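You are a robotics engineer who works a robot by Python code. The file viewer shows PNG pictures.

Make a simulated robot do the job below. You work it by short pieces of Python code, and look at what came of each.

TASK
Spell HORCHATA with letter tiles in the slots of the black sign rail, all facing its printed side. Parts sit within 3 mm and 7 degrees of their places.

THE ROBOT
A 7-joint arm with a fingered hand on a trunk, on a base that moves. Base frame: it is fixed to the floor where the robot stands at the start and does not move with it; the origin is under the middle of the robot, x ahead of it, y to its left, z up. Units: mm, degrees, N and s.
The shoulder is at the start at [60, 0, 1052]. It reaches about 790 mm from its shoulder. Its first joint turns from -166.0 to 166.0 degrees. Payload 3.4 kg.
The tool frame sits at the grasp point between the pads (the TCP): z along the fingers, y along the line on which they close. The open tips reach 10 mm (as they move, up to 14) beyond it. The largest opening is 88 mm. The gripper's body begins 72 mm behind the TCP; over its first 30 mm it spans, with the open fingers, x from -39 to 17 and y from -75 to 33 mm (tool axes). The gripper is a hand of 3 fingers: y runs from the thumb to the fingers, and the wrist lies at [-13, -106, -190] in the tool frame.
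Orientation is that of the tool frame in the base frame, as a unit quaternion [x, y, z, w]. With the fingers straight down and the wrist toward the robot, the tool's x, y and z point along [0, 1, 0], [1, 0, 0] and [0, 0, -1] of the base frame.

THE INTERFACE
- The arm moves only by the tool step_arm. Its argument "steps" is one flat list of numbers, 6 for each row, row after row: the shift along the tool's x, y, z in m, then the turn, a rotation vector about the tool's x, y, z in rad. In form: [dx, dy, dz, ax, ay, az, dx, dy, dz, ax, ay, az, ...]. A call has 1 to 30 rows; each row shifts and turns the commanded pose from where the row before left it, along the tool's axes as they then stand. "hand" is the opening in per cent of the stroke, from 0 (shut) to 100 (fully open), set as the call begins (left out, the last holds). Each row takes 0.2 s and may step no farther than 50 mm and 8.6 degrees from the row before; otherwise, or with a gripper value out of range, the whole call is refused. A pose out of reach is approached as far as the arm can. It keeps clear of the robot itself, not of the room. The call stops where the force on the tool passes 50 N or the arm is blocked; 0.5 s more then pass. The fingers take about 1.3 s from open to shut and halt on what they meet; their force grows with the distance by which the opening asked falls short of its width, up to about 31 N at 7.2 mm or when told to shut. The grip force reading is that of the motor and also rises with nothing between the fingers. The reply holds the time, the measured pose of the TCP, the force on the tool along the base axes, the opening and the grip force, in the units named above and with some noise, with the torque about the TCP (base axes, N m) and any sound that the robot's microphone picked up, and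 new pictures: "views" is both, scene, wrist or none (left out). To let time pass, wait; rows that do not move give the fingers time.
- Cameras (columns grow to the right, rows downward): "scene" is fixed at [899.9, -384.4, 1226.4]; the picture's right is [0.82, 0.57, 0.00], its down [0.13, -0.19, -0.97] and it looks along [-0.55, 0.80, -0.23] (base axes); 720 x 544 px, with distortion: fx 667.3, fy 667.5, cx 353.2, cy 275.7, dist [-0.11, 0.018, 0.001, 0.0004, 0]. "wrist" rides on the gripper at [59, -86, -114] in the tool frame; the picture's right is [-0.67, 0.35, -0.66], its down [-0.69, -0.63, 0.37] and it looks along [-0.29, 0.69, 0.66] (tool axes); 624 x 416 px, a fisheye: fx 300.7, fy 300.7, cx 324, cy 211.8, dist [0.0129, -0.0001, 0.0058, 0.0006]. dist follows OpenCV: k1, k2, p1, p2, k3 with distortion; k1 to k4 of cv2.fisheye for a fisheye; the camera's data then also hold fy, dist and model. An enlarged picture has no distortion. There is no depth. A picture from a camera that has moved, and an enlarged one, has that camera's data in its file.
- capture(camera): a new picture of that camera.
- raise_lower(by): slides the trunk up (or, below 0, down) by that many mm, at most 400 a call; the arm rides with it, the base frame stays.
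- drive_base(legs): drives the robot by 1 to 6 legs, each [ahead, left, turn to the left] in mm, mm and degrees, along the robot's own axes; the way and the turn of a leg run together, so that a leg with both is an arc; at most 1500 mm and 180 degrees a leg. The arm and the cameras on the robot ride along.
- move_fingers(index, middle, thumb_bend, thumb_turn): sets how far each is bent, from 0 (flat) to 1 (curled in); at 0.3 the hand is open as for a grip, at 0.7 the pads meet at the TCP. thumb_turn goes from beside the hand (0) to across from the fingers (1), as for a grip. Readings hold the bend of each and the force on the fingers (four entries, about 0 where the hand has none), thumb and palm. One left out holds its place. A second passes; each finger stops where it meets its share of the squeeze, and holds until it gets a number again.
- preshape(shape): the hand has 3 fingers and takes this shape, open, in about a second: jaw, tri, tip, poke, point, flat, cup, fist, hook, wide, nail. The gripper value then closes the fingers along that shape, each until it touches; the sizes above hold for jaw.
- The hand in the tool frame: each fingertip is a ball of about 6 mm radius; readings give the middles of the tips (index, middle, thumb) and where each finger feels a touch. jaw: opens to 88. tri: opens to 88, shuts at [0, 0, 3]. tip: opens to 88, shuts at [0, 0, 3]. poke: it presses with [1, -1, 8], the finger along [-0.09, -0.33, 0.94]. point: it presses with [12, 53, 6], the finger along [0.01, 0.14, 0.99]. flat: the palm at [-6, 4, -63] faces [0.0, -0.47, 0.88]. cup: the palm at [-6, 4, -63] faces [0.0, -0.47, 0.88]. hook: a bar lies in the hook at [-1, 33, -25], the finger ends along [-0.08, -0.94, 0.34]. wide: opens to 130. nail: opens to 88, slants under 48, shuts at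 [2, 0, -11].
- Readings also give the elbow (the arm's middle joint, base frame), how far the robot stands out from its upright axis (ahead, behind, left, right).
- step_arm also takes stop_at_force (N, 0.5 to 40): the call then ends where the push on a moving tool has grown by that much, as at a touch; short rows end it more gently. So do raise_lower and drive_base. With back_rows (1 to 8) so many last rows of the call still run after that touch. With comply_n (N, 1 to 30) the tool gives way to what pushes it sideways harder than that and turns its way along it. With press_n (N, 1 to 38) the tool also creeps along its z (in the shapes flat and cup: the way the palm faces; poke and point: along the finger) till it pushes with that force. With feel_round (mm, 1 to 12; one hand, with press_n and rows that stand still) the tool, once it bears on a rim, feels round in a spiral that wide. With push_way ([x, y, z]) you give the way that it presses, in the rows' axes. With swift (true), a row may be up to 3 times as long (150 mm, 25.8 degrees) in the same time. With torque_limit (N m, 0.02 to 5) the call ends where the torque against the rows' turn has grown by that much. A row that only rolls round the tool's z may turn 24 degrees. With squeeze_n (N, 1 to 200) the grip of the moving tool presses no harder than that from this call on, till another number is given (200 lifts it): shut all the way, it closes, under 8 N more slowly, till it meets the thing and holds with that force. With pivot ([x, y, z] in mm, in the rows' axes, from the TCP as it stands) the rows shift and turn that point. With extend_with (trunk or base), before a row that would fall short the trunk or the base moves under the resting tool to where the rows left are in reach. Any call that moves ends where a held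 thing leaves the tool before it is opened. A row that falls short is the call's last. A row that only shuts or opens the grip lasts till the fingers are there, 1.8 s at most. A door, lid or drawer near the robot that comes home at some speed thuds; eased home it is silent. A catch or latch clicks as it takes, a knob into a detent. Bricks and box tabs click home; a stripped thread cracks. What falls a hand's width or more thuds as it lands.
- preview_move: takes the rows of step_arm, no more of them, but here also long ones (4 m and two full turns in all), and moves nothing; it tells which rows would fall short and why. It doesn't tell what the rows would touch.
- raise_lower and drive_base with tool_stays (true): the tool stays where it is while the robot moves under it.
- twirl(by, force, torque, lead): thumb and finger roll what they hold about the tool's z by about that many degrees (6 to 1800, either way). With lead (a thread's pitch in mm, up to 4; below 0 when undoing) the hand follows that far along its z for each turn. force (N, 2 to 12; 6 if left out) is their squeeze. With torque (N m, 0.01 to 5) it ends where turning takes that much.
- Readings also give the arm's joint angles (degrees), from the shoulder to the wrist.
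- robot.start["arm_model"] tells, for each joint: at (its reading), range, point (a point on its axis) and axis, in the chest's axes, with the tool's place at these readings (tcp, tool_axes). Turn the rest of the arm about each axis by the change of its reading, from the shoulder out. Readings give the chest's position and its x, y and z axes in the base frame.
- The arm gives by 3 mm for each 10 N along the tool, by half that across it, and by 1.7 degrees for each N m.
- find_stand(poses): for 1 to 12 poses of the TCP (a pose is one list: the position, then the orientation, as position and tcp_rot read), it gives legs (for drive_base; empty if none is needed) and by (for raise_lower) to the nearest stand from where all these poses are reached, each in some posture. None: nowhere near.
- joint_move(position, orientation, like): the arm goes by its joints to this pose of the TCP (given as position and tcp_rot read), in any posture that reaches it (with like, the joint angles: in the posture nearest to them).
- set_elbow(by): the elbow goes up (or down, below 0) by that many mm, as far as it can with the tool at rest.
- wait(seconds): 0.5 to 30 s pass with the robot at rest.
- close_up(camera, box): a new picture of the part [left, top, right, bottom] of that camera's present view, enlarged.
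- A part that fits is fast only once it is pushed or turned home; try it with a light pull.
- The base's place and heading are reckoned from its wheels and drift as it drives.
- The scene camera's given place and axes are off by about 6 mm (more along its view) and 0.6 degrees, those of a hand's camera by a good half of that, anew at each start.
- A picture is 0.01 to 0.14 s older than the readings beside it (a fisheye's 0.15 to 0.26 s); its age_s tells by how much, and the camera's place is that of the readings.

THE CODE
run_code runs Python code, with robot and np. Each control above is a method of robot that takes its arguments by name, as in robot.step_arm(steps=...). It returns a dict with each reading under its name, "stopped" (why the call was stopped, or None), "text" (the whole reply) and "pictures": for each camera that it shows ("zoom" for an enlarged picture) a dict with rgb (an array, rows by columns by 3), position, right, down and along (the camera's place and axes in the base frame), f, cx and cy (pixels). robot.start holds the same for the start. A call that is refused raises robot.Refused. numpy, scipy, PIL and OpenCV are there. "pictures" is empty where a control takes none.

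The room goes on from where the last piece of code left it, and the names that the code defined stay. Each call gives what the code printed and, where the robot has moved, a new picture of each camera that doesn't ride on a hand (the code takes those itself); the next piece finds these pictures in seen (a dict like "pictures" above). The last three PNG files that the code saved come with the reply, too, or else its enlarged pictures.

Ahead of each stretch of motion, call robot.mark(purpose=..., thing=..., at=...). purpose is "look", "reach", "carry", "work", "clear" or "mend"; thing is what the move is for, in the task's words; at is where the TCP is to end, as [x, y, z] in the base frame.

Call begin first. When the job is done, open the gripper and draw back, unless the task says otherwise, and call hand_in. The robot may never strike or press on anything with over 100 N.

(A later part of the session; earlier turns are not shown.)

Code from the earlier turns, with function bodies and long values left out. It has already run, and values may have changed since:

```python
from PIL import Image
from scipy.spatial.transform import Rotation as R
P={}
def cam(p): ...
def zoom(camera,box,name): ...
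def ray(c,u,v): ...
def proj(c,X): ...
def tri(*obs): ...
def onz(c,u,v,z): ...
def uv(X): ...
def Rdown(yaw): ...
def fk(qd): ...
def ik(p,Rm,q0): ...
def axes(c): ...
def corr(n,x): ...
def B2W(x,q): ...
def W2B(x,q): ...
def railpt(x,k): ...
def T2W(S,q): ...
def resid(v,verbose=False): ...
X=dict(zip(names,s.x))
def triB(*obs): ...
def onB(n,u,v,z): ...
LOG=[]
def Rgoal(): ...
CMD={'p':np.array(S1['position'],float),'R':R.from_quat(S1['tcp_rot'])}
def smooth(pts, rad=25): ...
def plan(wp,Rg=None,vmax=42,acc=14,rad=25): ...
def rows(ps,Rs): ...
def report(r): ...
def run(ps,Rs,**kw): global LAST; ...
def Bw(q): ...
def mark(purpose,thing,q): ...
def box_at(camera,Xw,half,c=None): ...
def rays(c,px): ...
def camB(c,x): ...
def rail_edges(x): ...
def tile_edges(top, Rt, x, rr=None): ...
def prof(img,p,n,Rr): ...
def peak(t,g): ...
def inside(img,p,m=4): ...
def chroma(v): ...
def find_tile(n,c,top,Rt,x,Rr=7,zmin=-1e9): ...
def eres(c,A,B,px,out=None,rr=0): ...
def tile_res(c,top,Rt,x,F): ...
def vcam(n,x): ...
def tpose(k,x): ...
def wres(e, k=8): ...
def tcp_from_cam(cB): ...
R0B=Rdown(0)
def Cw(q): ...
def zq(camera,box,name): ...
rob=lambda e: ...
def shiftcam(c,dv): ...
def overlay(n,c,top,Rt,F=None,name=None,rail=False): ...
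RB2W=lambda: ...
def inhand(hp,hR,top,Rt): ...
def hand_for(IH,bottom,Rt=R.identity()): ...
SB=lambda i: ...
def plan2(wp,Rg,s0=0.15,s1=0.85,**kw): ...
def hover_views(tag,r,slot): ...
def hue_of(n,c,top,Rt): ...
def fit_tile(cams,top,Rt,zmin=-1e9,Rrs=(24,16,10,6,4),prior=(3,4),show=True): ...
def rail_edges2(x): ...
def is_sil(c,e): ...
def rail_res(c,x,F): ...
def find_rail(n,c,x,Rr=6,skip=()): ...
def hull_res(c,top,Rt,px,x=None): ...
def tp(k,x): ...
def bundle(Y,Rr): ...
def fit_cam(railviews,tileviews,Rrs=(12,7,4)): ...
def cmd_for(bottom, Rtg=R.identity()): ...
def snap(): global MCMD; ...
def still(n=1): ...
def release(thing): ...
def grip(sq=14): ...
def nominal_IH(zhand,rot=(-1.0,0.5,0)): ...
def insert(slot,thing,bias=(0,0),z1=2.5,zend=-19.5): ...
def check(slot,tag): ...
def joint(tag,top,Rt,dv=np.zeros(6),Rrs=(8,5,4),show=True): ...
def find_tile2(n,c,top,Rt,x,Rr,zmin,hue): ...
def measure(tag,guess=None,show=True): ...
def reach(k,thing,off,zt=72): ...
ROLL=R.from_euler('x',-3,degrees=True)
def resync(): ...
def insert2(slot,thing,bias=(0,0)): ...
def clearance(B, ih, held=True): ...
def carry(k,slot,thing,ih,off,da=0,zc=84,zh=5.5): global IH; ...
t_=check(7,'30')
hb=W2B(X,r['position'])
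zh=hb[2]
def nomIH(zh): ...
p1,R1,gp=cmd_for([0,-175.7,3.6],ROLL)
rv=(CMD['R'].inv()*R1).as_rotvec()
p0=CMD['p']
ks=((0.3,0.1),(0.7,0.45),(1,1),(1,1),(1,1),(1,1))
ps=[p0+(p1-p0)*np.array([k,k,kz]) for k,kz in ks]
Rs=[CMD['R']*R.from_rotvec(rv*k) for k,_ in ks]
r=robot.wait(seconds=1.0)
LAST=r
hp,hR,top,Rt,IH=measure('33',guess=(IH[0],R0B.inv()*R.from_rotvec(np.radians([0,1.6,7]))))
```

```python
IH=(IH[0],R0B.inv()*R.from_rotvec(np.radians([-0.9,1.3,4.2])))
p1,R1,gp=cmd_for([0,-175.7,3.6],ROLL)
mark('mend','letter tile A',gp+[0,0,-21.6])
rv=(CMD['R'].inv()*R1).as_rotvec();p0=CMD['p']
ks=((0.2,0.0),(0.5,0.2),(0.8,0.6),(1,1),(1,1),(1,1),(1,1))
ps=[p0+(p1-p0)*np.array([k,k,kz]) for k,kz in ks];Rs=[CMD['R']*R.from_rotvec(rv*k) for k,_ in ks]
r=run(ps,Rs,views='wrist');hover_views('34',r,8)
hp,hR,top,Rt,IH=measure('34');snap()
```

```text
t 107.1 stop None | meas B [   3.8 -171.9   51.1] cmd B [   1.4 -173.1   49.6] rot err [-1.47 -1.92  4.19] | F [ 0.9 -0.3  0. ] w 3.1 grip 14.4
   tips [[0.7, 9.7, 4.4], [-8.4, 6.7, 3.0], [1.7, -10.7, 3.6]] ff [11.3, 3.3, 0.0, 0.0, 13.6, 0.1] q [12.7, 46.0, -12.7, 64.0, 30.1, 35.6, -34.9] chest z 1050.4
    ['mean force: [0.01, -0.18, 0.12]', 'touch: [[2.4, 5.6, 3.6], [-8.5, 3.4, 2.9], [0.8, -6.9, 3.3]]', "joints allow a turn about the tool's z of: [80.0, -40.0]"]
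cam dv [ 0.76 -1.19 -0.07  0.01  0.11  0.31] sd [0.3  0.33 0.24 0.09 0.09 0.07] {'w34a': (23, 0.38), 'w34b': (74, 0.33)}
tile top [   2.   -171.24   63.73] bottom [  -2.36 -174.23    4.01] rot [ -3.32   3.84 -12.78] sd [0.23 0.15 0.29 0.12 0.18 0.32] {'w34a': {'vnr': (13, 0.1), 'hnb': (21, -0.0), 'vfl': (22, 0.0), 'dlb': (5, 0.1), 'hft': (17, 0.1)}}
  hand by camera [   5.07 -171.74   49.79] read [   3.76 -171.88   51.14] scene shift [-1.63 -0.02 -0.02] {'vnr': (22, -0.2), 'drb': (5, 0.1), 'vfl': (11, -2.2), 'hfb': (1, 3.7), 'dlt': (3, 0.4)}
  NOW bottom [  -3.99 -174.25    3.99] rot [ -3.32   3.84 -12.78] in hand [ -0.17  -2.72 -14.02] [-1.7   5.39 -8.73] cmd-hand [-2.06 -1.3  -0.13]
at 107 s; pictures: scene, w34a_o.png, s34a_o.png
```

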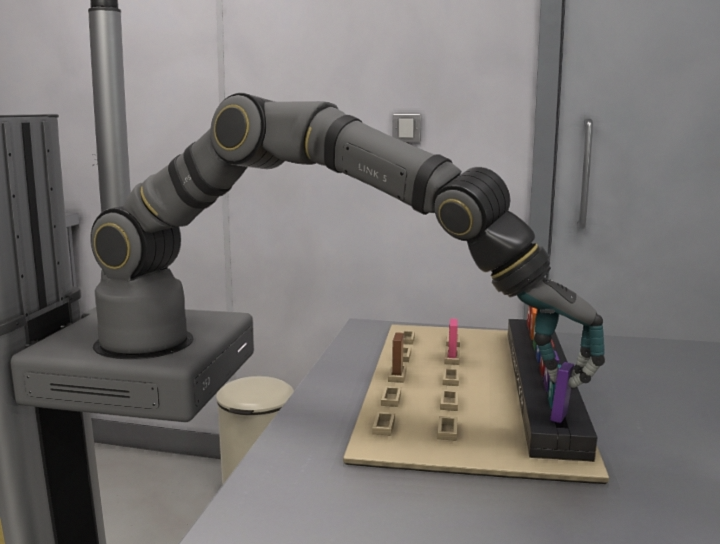

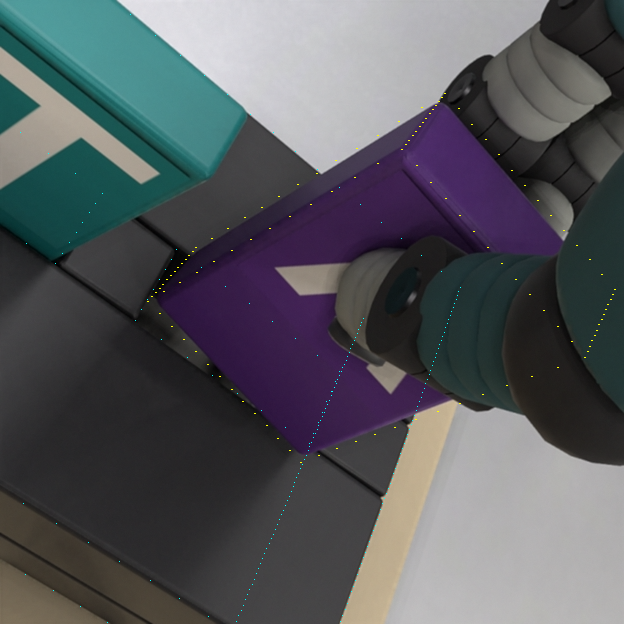

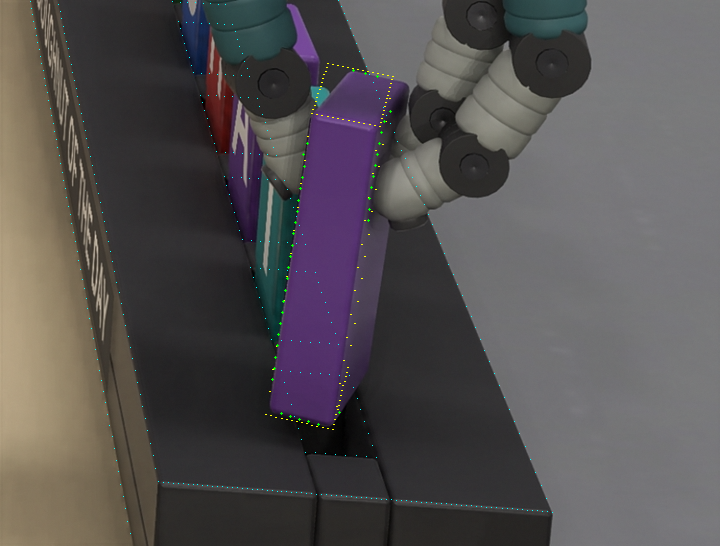

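```python
for c,l in LOG[-6:]:print(l['t'],l['bend'],l['fingertips'],l['finger forces'])
robot.mark(purpose='mend',thing='letter tile A',at=[float(v) for v in LAST['position']])
r=run(*still(5),squeeze_n=6,views='wrist');print(r['bend'])
hover_views('35',r,8)
def yaw_guess(r):
    t=np.array(r['fingertips']);d=t[0]-t[1];return -np.degrees(np.arctan2(d[1],d[0]))
print('finger line',yaw_guess(r))
hp,hR,top,Rt,IH=measure('35',guess=(np.array([-0.5,-3.5,-14]),R0B.inv()*R.from_rotvec(np.radians([-1,3,0.7*yaw_guess(r)]))));snap()
```

```text
92.6 [0.54, 0.55, 0.56, 1.0] [[5.4, 22.6, 4.7], [-8.5, 22.8, 3.9], [-0.5, -24.2, 3.6]] [0.0, 0.0, 0.1, 0.0, 0.0, 0.0]
96.6 [0.55, 0.55, 0.56, 1.0] [[5.4, 22.6, 4.7], [-8.5, 22.8, 3.9], [0.5, -23.1, 3.0]] [0.1, 0.0, 0.0, 0.0, 0.0, 0.1]
98.2 [0.67, 0.68, 0.67, 1.0] [[4.2, 8.0, 3.9], [-8.7, 9.4, 3.2], [-0.1, -11.1, 3.1]] [11.2, 4.2, 0.1, 0.1, 15.1, 0.1]
102.7 [0.67, 0.69, 0.68, 1.0] [[0.8, 7.9, 4.5], [-9.9, 7.5, 3.3], [-1.5, -10.7, 3.6]] [11.8, 3.8, 0.0, 0.0, 14.5, 0.0]
104.6 [0.69, 0.66, 0.68, 1.0] [[4.7, 6.1, 3.2], [-8.7, 9.9, 3.9], [-2.9, -10.9, 3.6]] [8.4, 6.1, 0.0, 0.0, 14.5, 0.0]
107.1 [0.65, 0.69, 0.67, 1.0] [[0.7, 9.7, 4.4], [-8.4, 6.7, 3.0], [1.7, -10.7, 3.6]] [11.3, 3.3, 0.0, 0.0, 13.6, 0.1]
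t 108.2 stop None | meas B [   3.8 -171.9   51.1] cmd B [   1.4 -173.1   49.6] rot err [-1.47 -1.92  4.29] | F [ 0.3 -0.9 -0.1] w 4.1 grip 5.9
   tips [[6.0, 8.1, 3.7], [-9.4, 9.7, 3.8], [0.6, -11.5, 3.3]] ff [5.4, 2.1, 0.0, 0.0, 7.7, 0.0] q [12.7, 46.0, -12.7, 64.0, 30.1, 35.6, -34.8] chest z 1050.4
    ['mean force: [0.03, -0.2, -0.13]', 'touch: [[5.6, 4.3, 3.6], [-9.9, 4.4, 4.9], [-0.6, -7.6, 2.5]]', "joints allow a turn about the tool's z of: [80.0, -40.0]"]
[0.67, 0.67, 0.66, 1.0]
finger line 5.931526924919761
cam dv [ 1.13 -0.5   0.47 -0.02  0.09  0.1 ] sd [0.28 0.31 0.25 0.09 0.09 0.06] {'w35a': (27, 0.17), 'w35b': (77, 0.24)}
tile top [   1.3  -172.74   64.2 ] bottom [  -0.84 -174.46    4.31] rot [-1.69  2.02 -2.24] sd [0.3  0.2  0.39 0.14 0.2  0.26] {'w35a': {'vnr': (10, -0.1), 'hnb': (20, 0.0), 'vfl': (22, 0.0), 'dlb': (5, 0.2), 'hft': (18, -0.1)}}
  hand by camera [   5.17 -171.46   50.47] read [   3.85 -171.93   51.14] scene shift [ 0.03 -0.28 -0.44] {'drb': (5, 0.5), 'vfr': (22, -0.1), 'dlt': (4, 1.3)}
  NOW bottom [  -0.81 -174.74    3.87] rot [-1.69  2.02 -2.24] in hand [ -2.01  -3.39 -13.76] [0.15 3.47 2.01] cmd-hand [-3.82 -1.32 -0.4 ]
at 108 s; pictures: scene, w35a_o.png, s35a_o.png
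```

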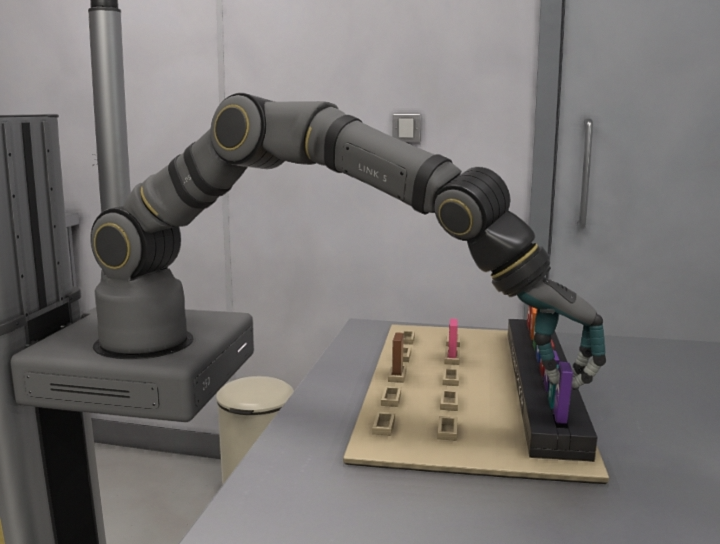

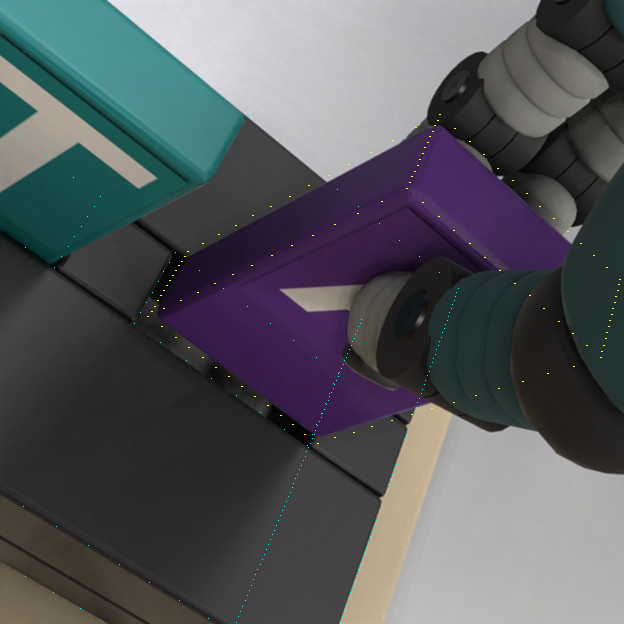

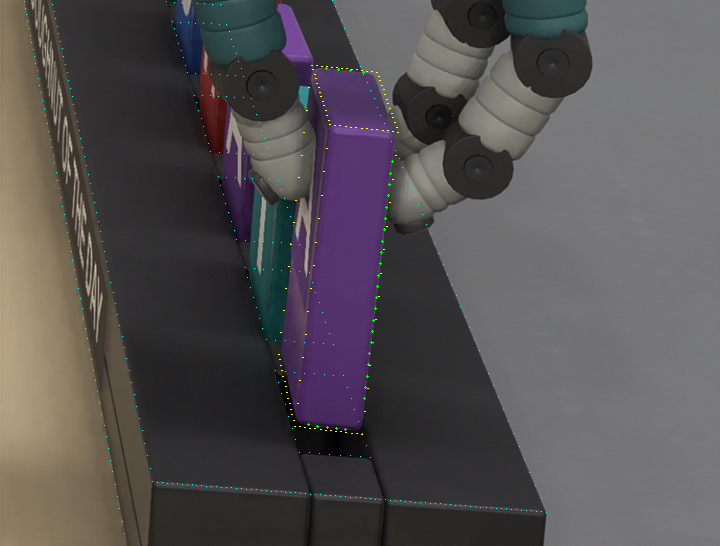

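```python
way=[(-0.5,2.4,-2.4),(-0.5,0.8,-2.6),(0.5,-0.6,-2.6),(0.6,-2.6,-2.6),(0.4,-5.8,-2),(0.1,-10,-1.2),(0,-14.2,-0.4),(0,-17.4,0),(0,-19.2,0)]
PS=[cmd_for([0.1,-175+db,z],R.from_euler('x',ro,degrees=True)) for db,z,ro in way]
mark('carry','letter tile A',PS[-1][2])
p0,R0_=CMD['p'],CMD['R'];rv=(R0_.inv()*PS[0][1]).as_rotvec()
ps=[p0+(PS[0][0]-p0)*np.array([.65,.65,.3])]+[p[0] for p in PS];Rs=[R0_*R.from_rotvec(rv*.65)]+[p[1] for p in PS]
r=run(ps,Rs,stop_at_force=3.5,views='wrist')
zoom('scene',box_at('scene',Bw([0,-175,15]),45,'s0'),'s36')
```

```text
t 110.5 stop None | meas B [   2.4 -173.5   29.4] cmd B [   0.6 -174.5   26.8] rot err [-3.84 -0.31  1.96] | F [0.4 0.  2.6] w 4.1 grip 5.8
   tips [[6.0, 8.1, 3.7], [-9.4, 9.7, 3.8], [0.6, -11.5, 3.3]] ff [5.8, 2.4, 0.1, 0.1, 7.6, 0.0] q [17.6, 46.5, -6.5, 67.6, 34.3, 31.1, -43.4] chest z 1050.4
    ['touch: [[5.6, 3.7, 3.1], [-9.9, 3.9, 3.8], [0.1, -8.2, 3.6]]', "joints allow a turn about the tool's z of: [80.0, -40.0]"]
s36 (546, 720, 3) {'position': array([ 899.9, -384.4, 1226.4]), 'right': array([0.824 , 0.5666, 0.    ]), 'down': array([ 0.1319, -0.1918, -0.9725]), 'along': array([-0.5511,  0.8013, -0.2328]), 'f': 3820.5, 'cx': -851.8, 'cy': -498.3, 'age_s': 0.035}
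at 111 s; pictures: scene, s36.png
```

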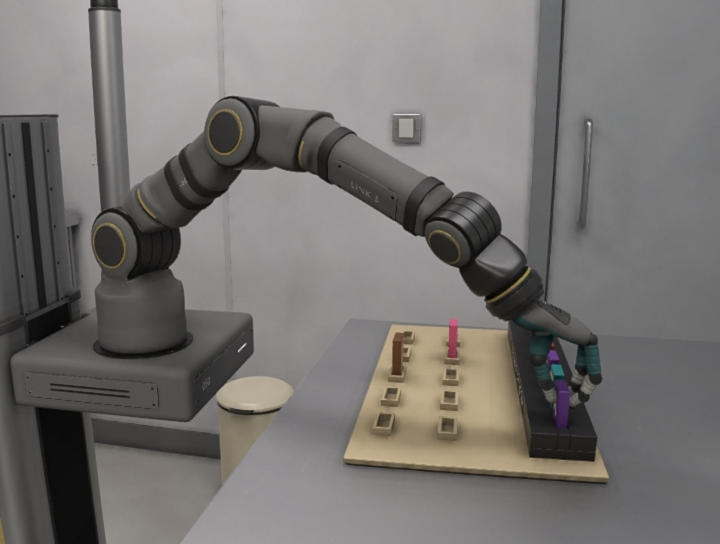

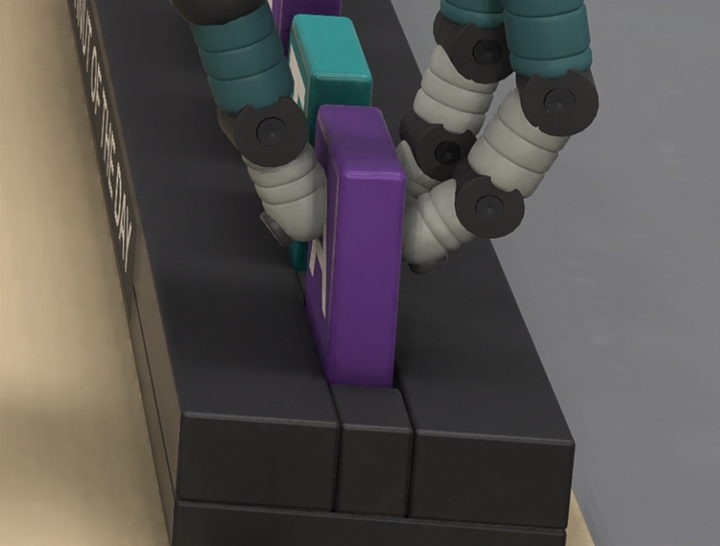

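```python
r=release('letter tile A');t_=check(8,'37')
assert abs(t_[2]-42.1)<1.5
cur=W2B(X,CMD['p']);e=[-190,-110,220]
mark('clear','letter tile A',e)
ps,Rs=plan2([Bw([cur[0],cur[1],110]),Bw(e)],Rgoal(),rad=40)
r=run(list(ps)+[ps[-1]]*3,Rs+[Rs[-1]]*3,hand=100,views='wrist')
P['w38']=r['pictures']['wrist'];Image.fromarray(P['w38']['rgb']).resize((1248,832),Image.LANCZOS).save('w38.png')
zoom('scene',[440,275,620,475],'s38')
```

```text
t 111.9 stop None | meas B [   2.1 -171.5   26.1] cmd B [   0.6 -174.5   26.8] rot err [-3.84 -0.31  1.96] | F [-0.3  0.  -0.4] w 31.0 grip 0.0
   tips [[4.3, 23.2, 3.4], [-8.6, 21.5, 2.8], [-0.6, -23.5, 2.9]] ff [0.1, 0.0, 0.0, 0.1, 0.1, 0.0] q [17.6, 46.5, -6.4, 67.7, 34.3, 31.0, -43.5] chest z 1050.4
    ['mean force: [0.28, 0.02, 1.05]', "joints allow a turn about the tool's z of: [80.0, -40.0]"]
tile top [  -0.13 -174.91   42.35] bottom [  -0.18 -174.65  -17.6 ] rot [ 0.25  0.05 -0.2 ] sd [0.33 0.65 0.32 1.4  0.34 1.28] {'s37': {'vfr': (15, -0.0), 'dlt': (4, 0.0)}}
t 115.2 stop None | meas B [-188.  -108.1  220. ] cmd B [-190. -110.  220.] rot err [-0.16 -0.04  0.22] | F [-0.1  0.6  0.6] w 80.9 grip 0.0
   tips [[4.1, 48.0, 2.8], [-9.3, 49.4, 2.9], [0.1, -50.4, 0.8]] ff [0.0, 0.0, 0.0, 0.0, 0.1, 0.0] q [10.3, -5.3, -12.3, 102.1, 16.8, 49.6, -30.6] chest z 1050.4
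    ['mean force: [0.04, 0.06, -0.03]', "joints allow a turn about the tool's z of: [130.0, -90.0]"]
s38 (546, 720, 3) {'position': array([ 899.9, -384.4, 1226.4]), 'right': array([0.824 , 0.5666, 0.    ]), 'down': array([ 0.1319, -0.1918, -0.9725]), 'along': array([-0.5511,  0.8013, -0.2328]), 'f': 1775.9, 'cx': -120.6, 'cy': 2.0, 'age_s': 0.018}
at 116 s; pictures: scene, s37_o.png, w38.png, s38.png
```

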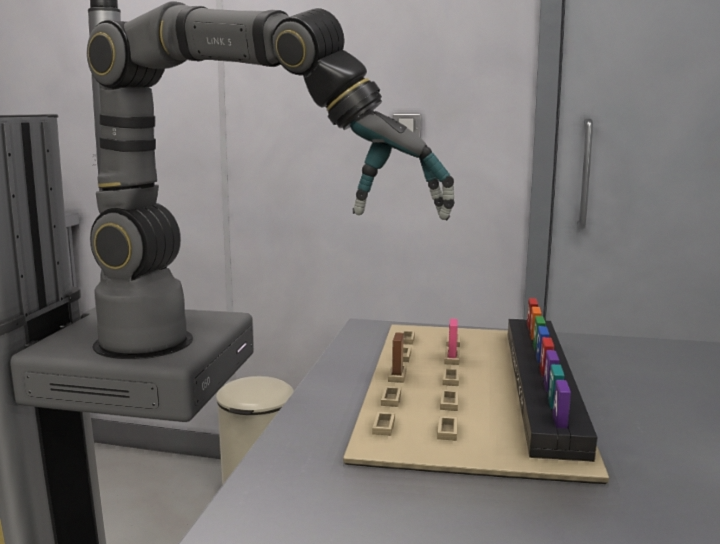

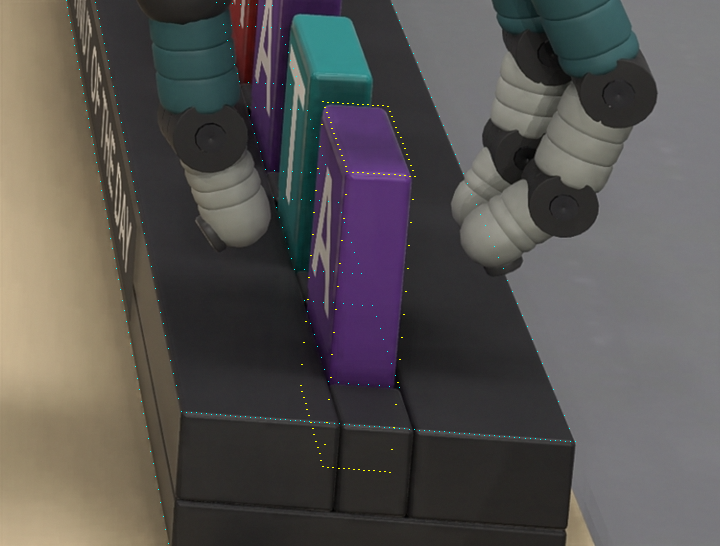

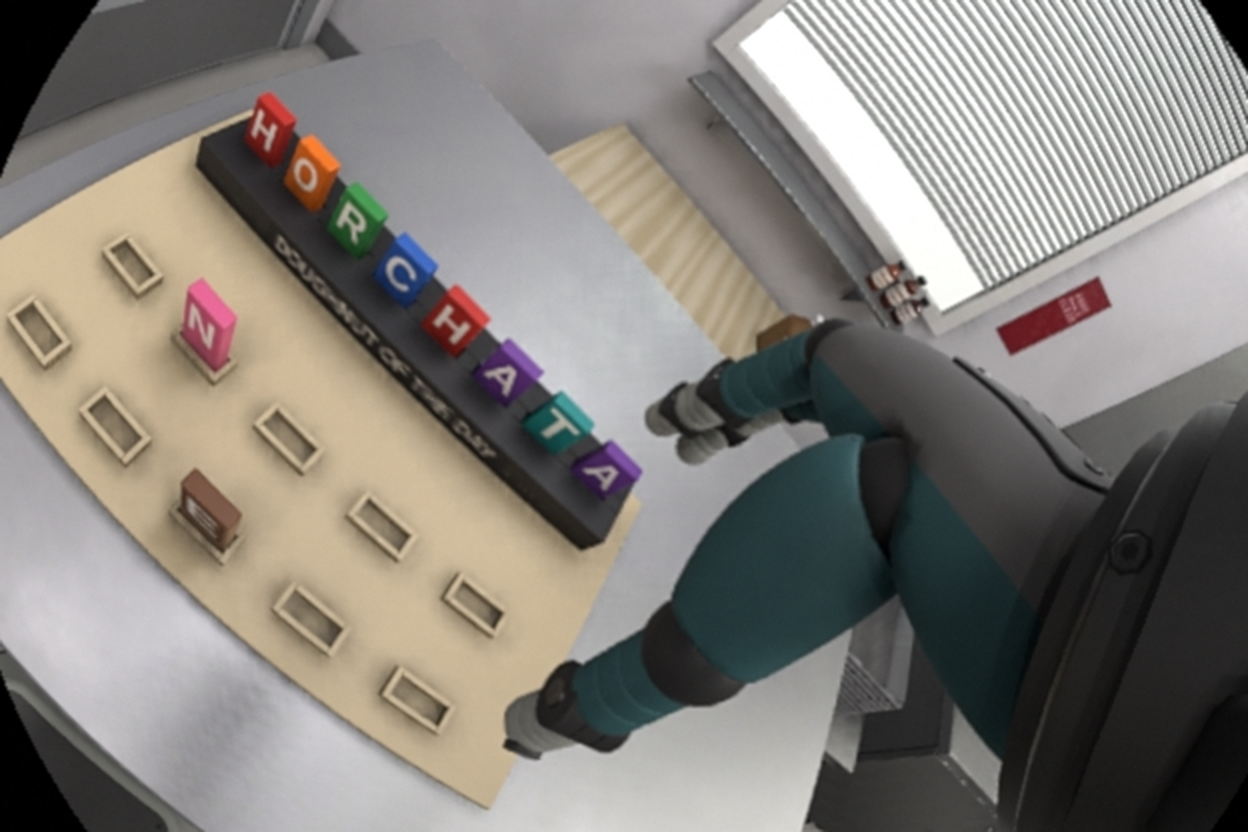

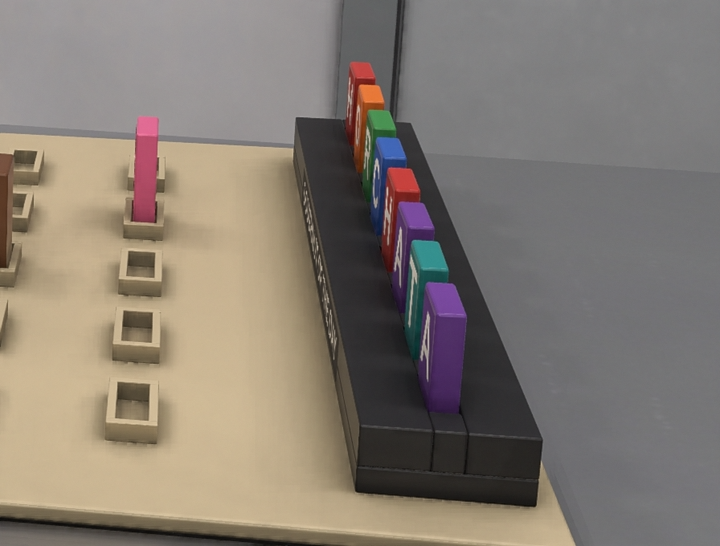

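```python
for i in range(1,9):
    n=f'sf{i}';zq('scene',box_at('scene',Bw([0,SB(i),15]),45,'s0'),n)
    print('slot',i,end=' ');fit_tile({n:camB(corr(n,X),X)},[0,SB(i),42],R.identity(),zmin=3,Rrs=(10,6),prior=(0.7,1.5),show=False)
```

```text
slot 1 tile top [ -0.01 175.    42.14] bottom [  0.02 175.13 -17.81] rot [ 0.12 -0.02  0.01] sd [0.7  0.68 0.33 1.4  1.32 1.49] {'sf1': {'dlt': (3, 0.0)}}
slot 2 tile top [  0. 125.  42.] bottom [  0.   125.   -17.95] rot [0. 0. 0.] sd [0.7 0.7 0.7 1.5 1.5 1.5] {'sf2': {}}
slot 3 tile top [ 0. 75. 42.] bottom [  0.    75.   -17.95] rot [0. 0. 0.] sd [0.7 0.7 0.7 1.5 1.5 1.5] {'sf3': {}}
slot 4 tile top [-0.01 25.01 42.12] bottom [  0.03  25.11 -17.83] rot [ 0.1  -0.04  0.01] sd [0.7  0.67 0.32 1.41 1.28 1.48] {'sf4': {'dlt': (3, 0.0)}}
slot 5 tile top [  0.44 -25.05  42.2 ] bottom [  0.2  -24.83 -17.75] rot [0.21 0.23 0.46] sd [0.41 0.66 0.32 1.41 1.19 1.31] {'sf5': {'vfr': (1, 0.1), 'dlt': (4, 0.0)}}
slot 6 tile top [  0. -75.  42.] bottom [  0.   -75.   -17.95] rot [0. 0. 0.] sd [0.7 0.7 0.7 1.5 1.5 1.5] {'sf6': {}}
slot 7 tile top [  -0.05 -124.98   42.  ] bottom [  -0.16 -124.99  -17.95] rot [-0.01  0.1  -0.16] sd [0.41 0.65 0.33 1.42 1.15 1.29] {'sf7': {'vfr': (1, -0.0), 'dlt': (4, 0.0)}}
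slot 8 tile top [  -0.13 -174.91   42.33] bottom [  -0.19 -174.67  -17.62] rot [ 0.23  0.05 -0.21] sd [0.33 0.65 0.32 1.4  0.34 1.28] {'sf8': {'vfr': (15, -0.0), 'dlt': (4, 0.0)}}
at 121 s; pictures: 199_zoom.png, 200_zoom.png, 201_zoom.png
```

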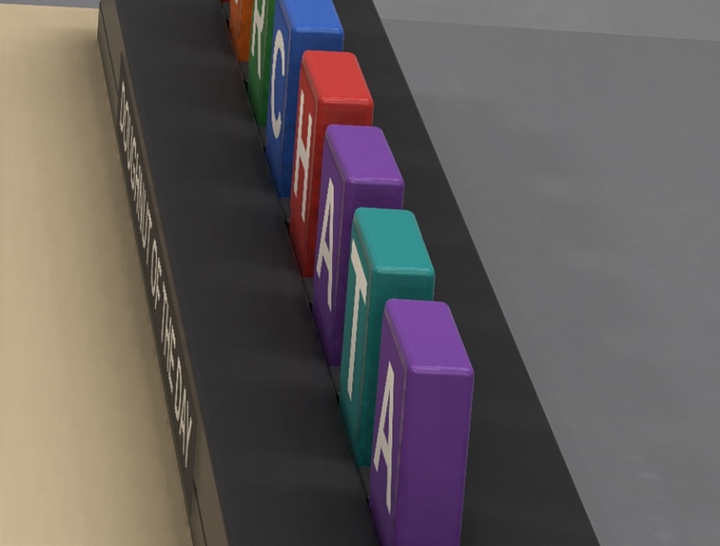

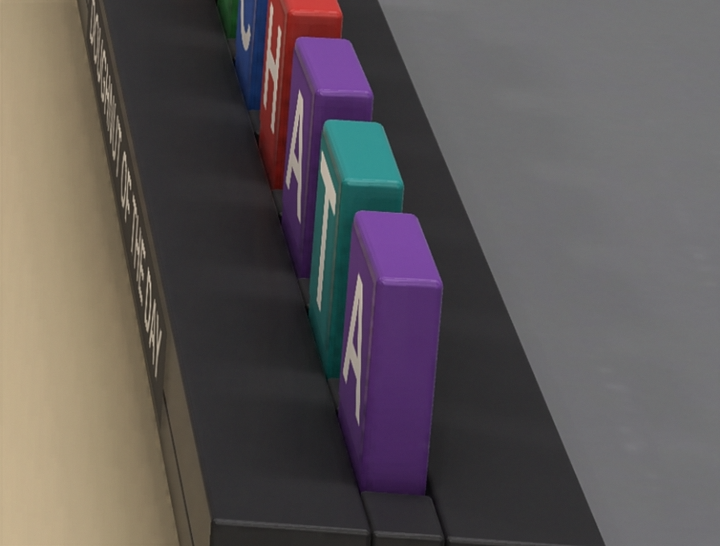

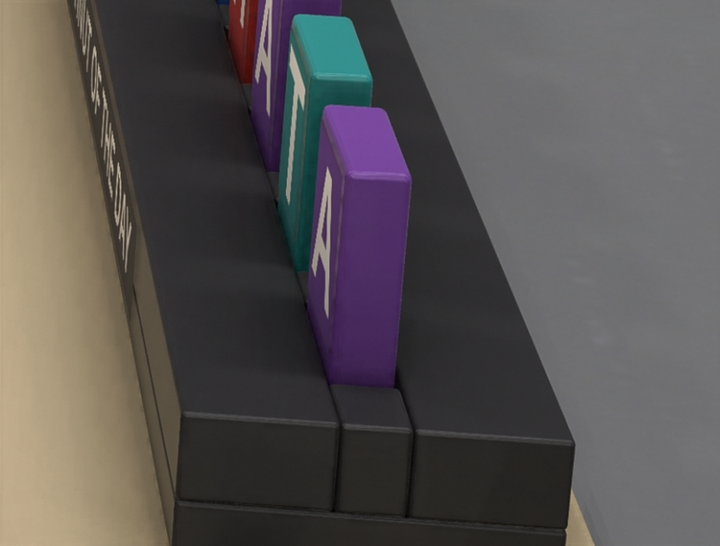

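Request:
hand_in()

```text
Handed in.
```

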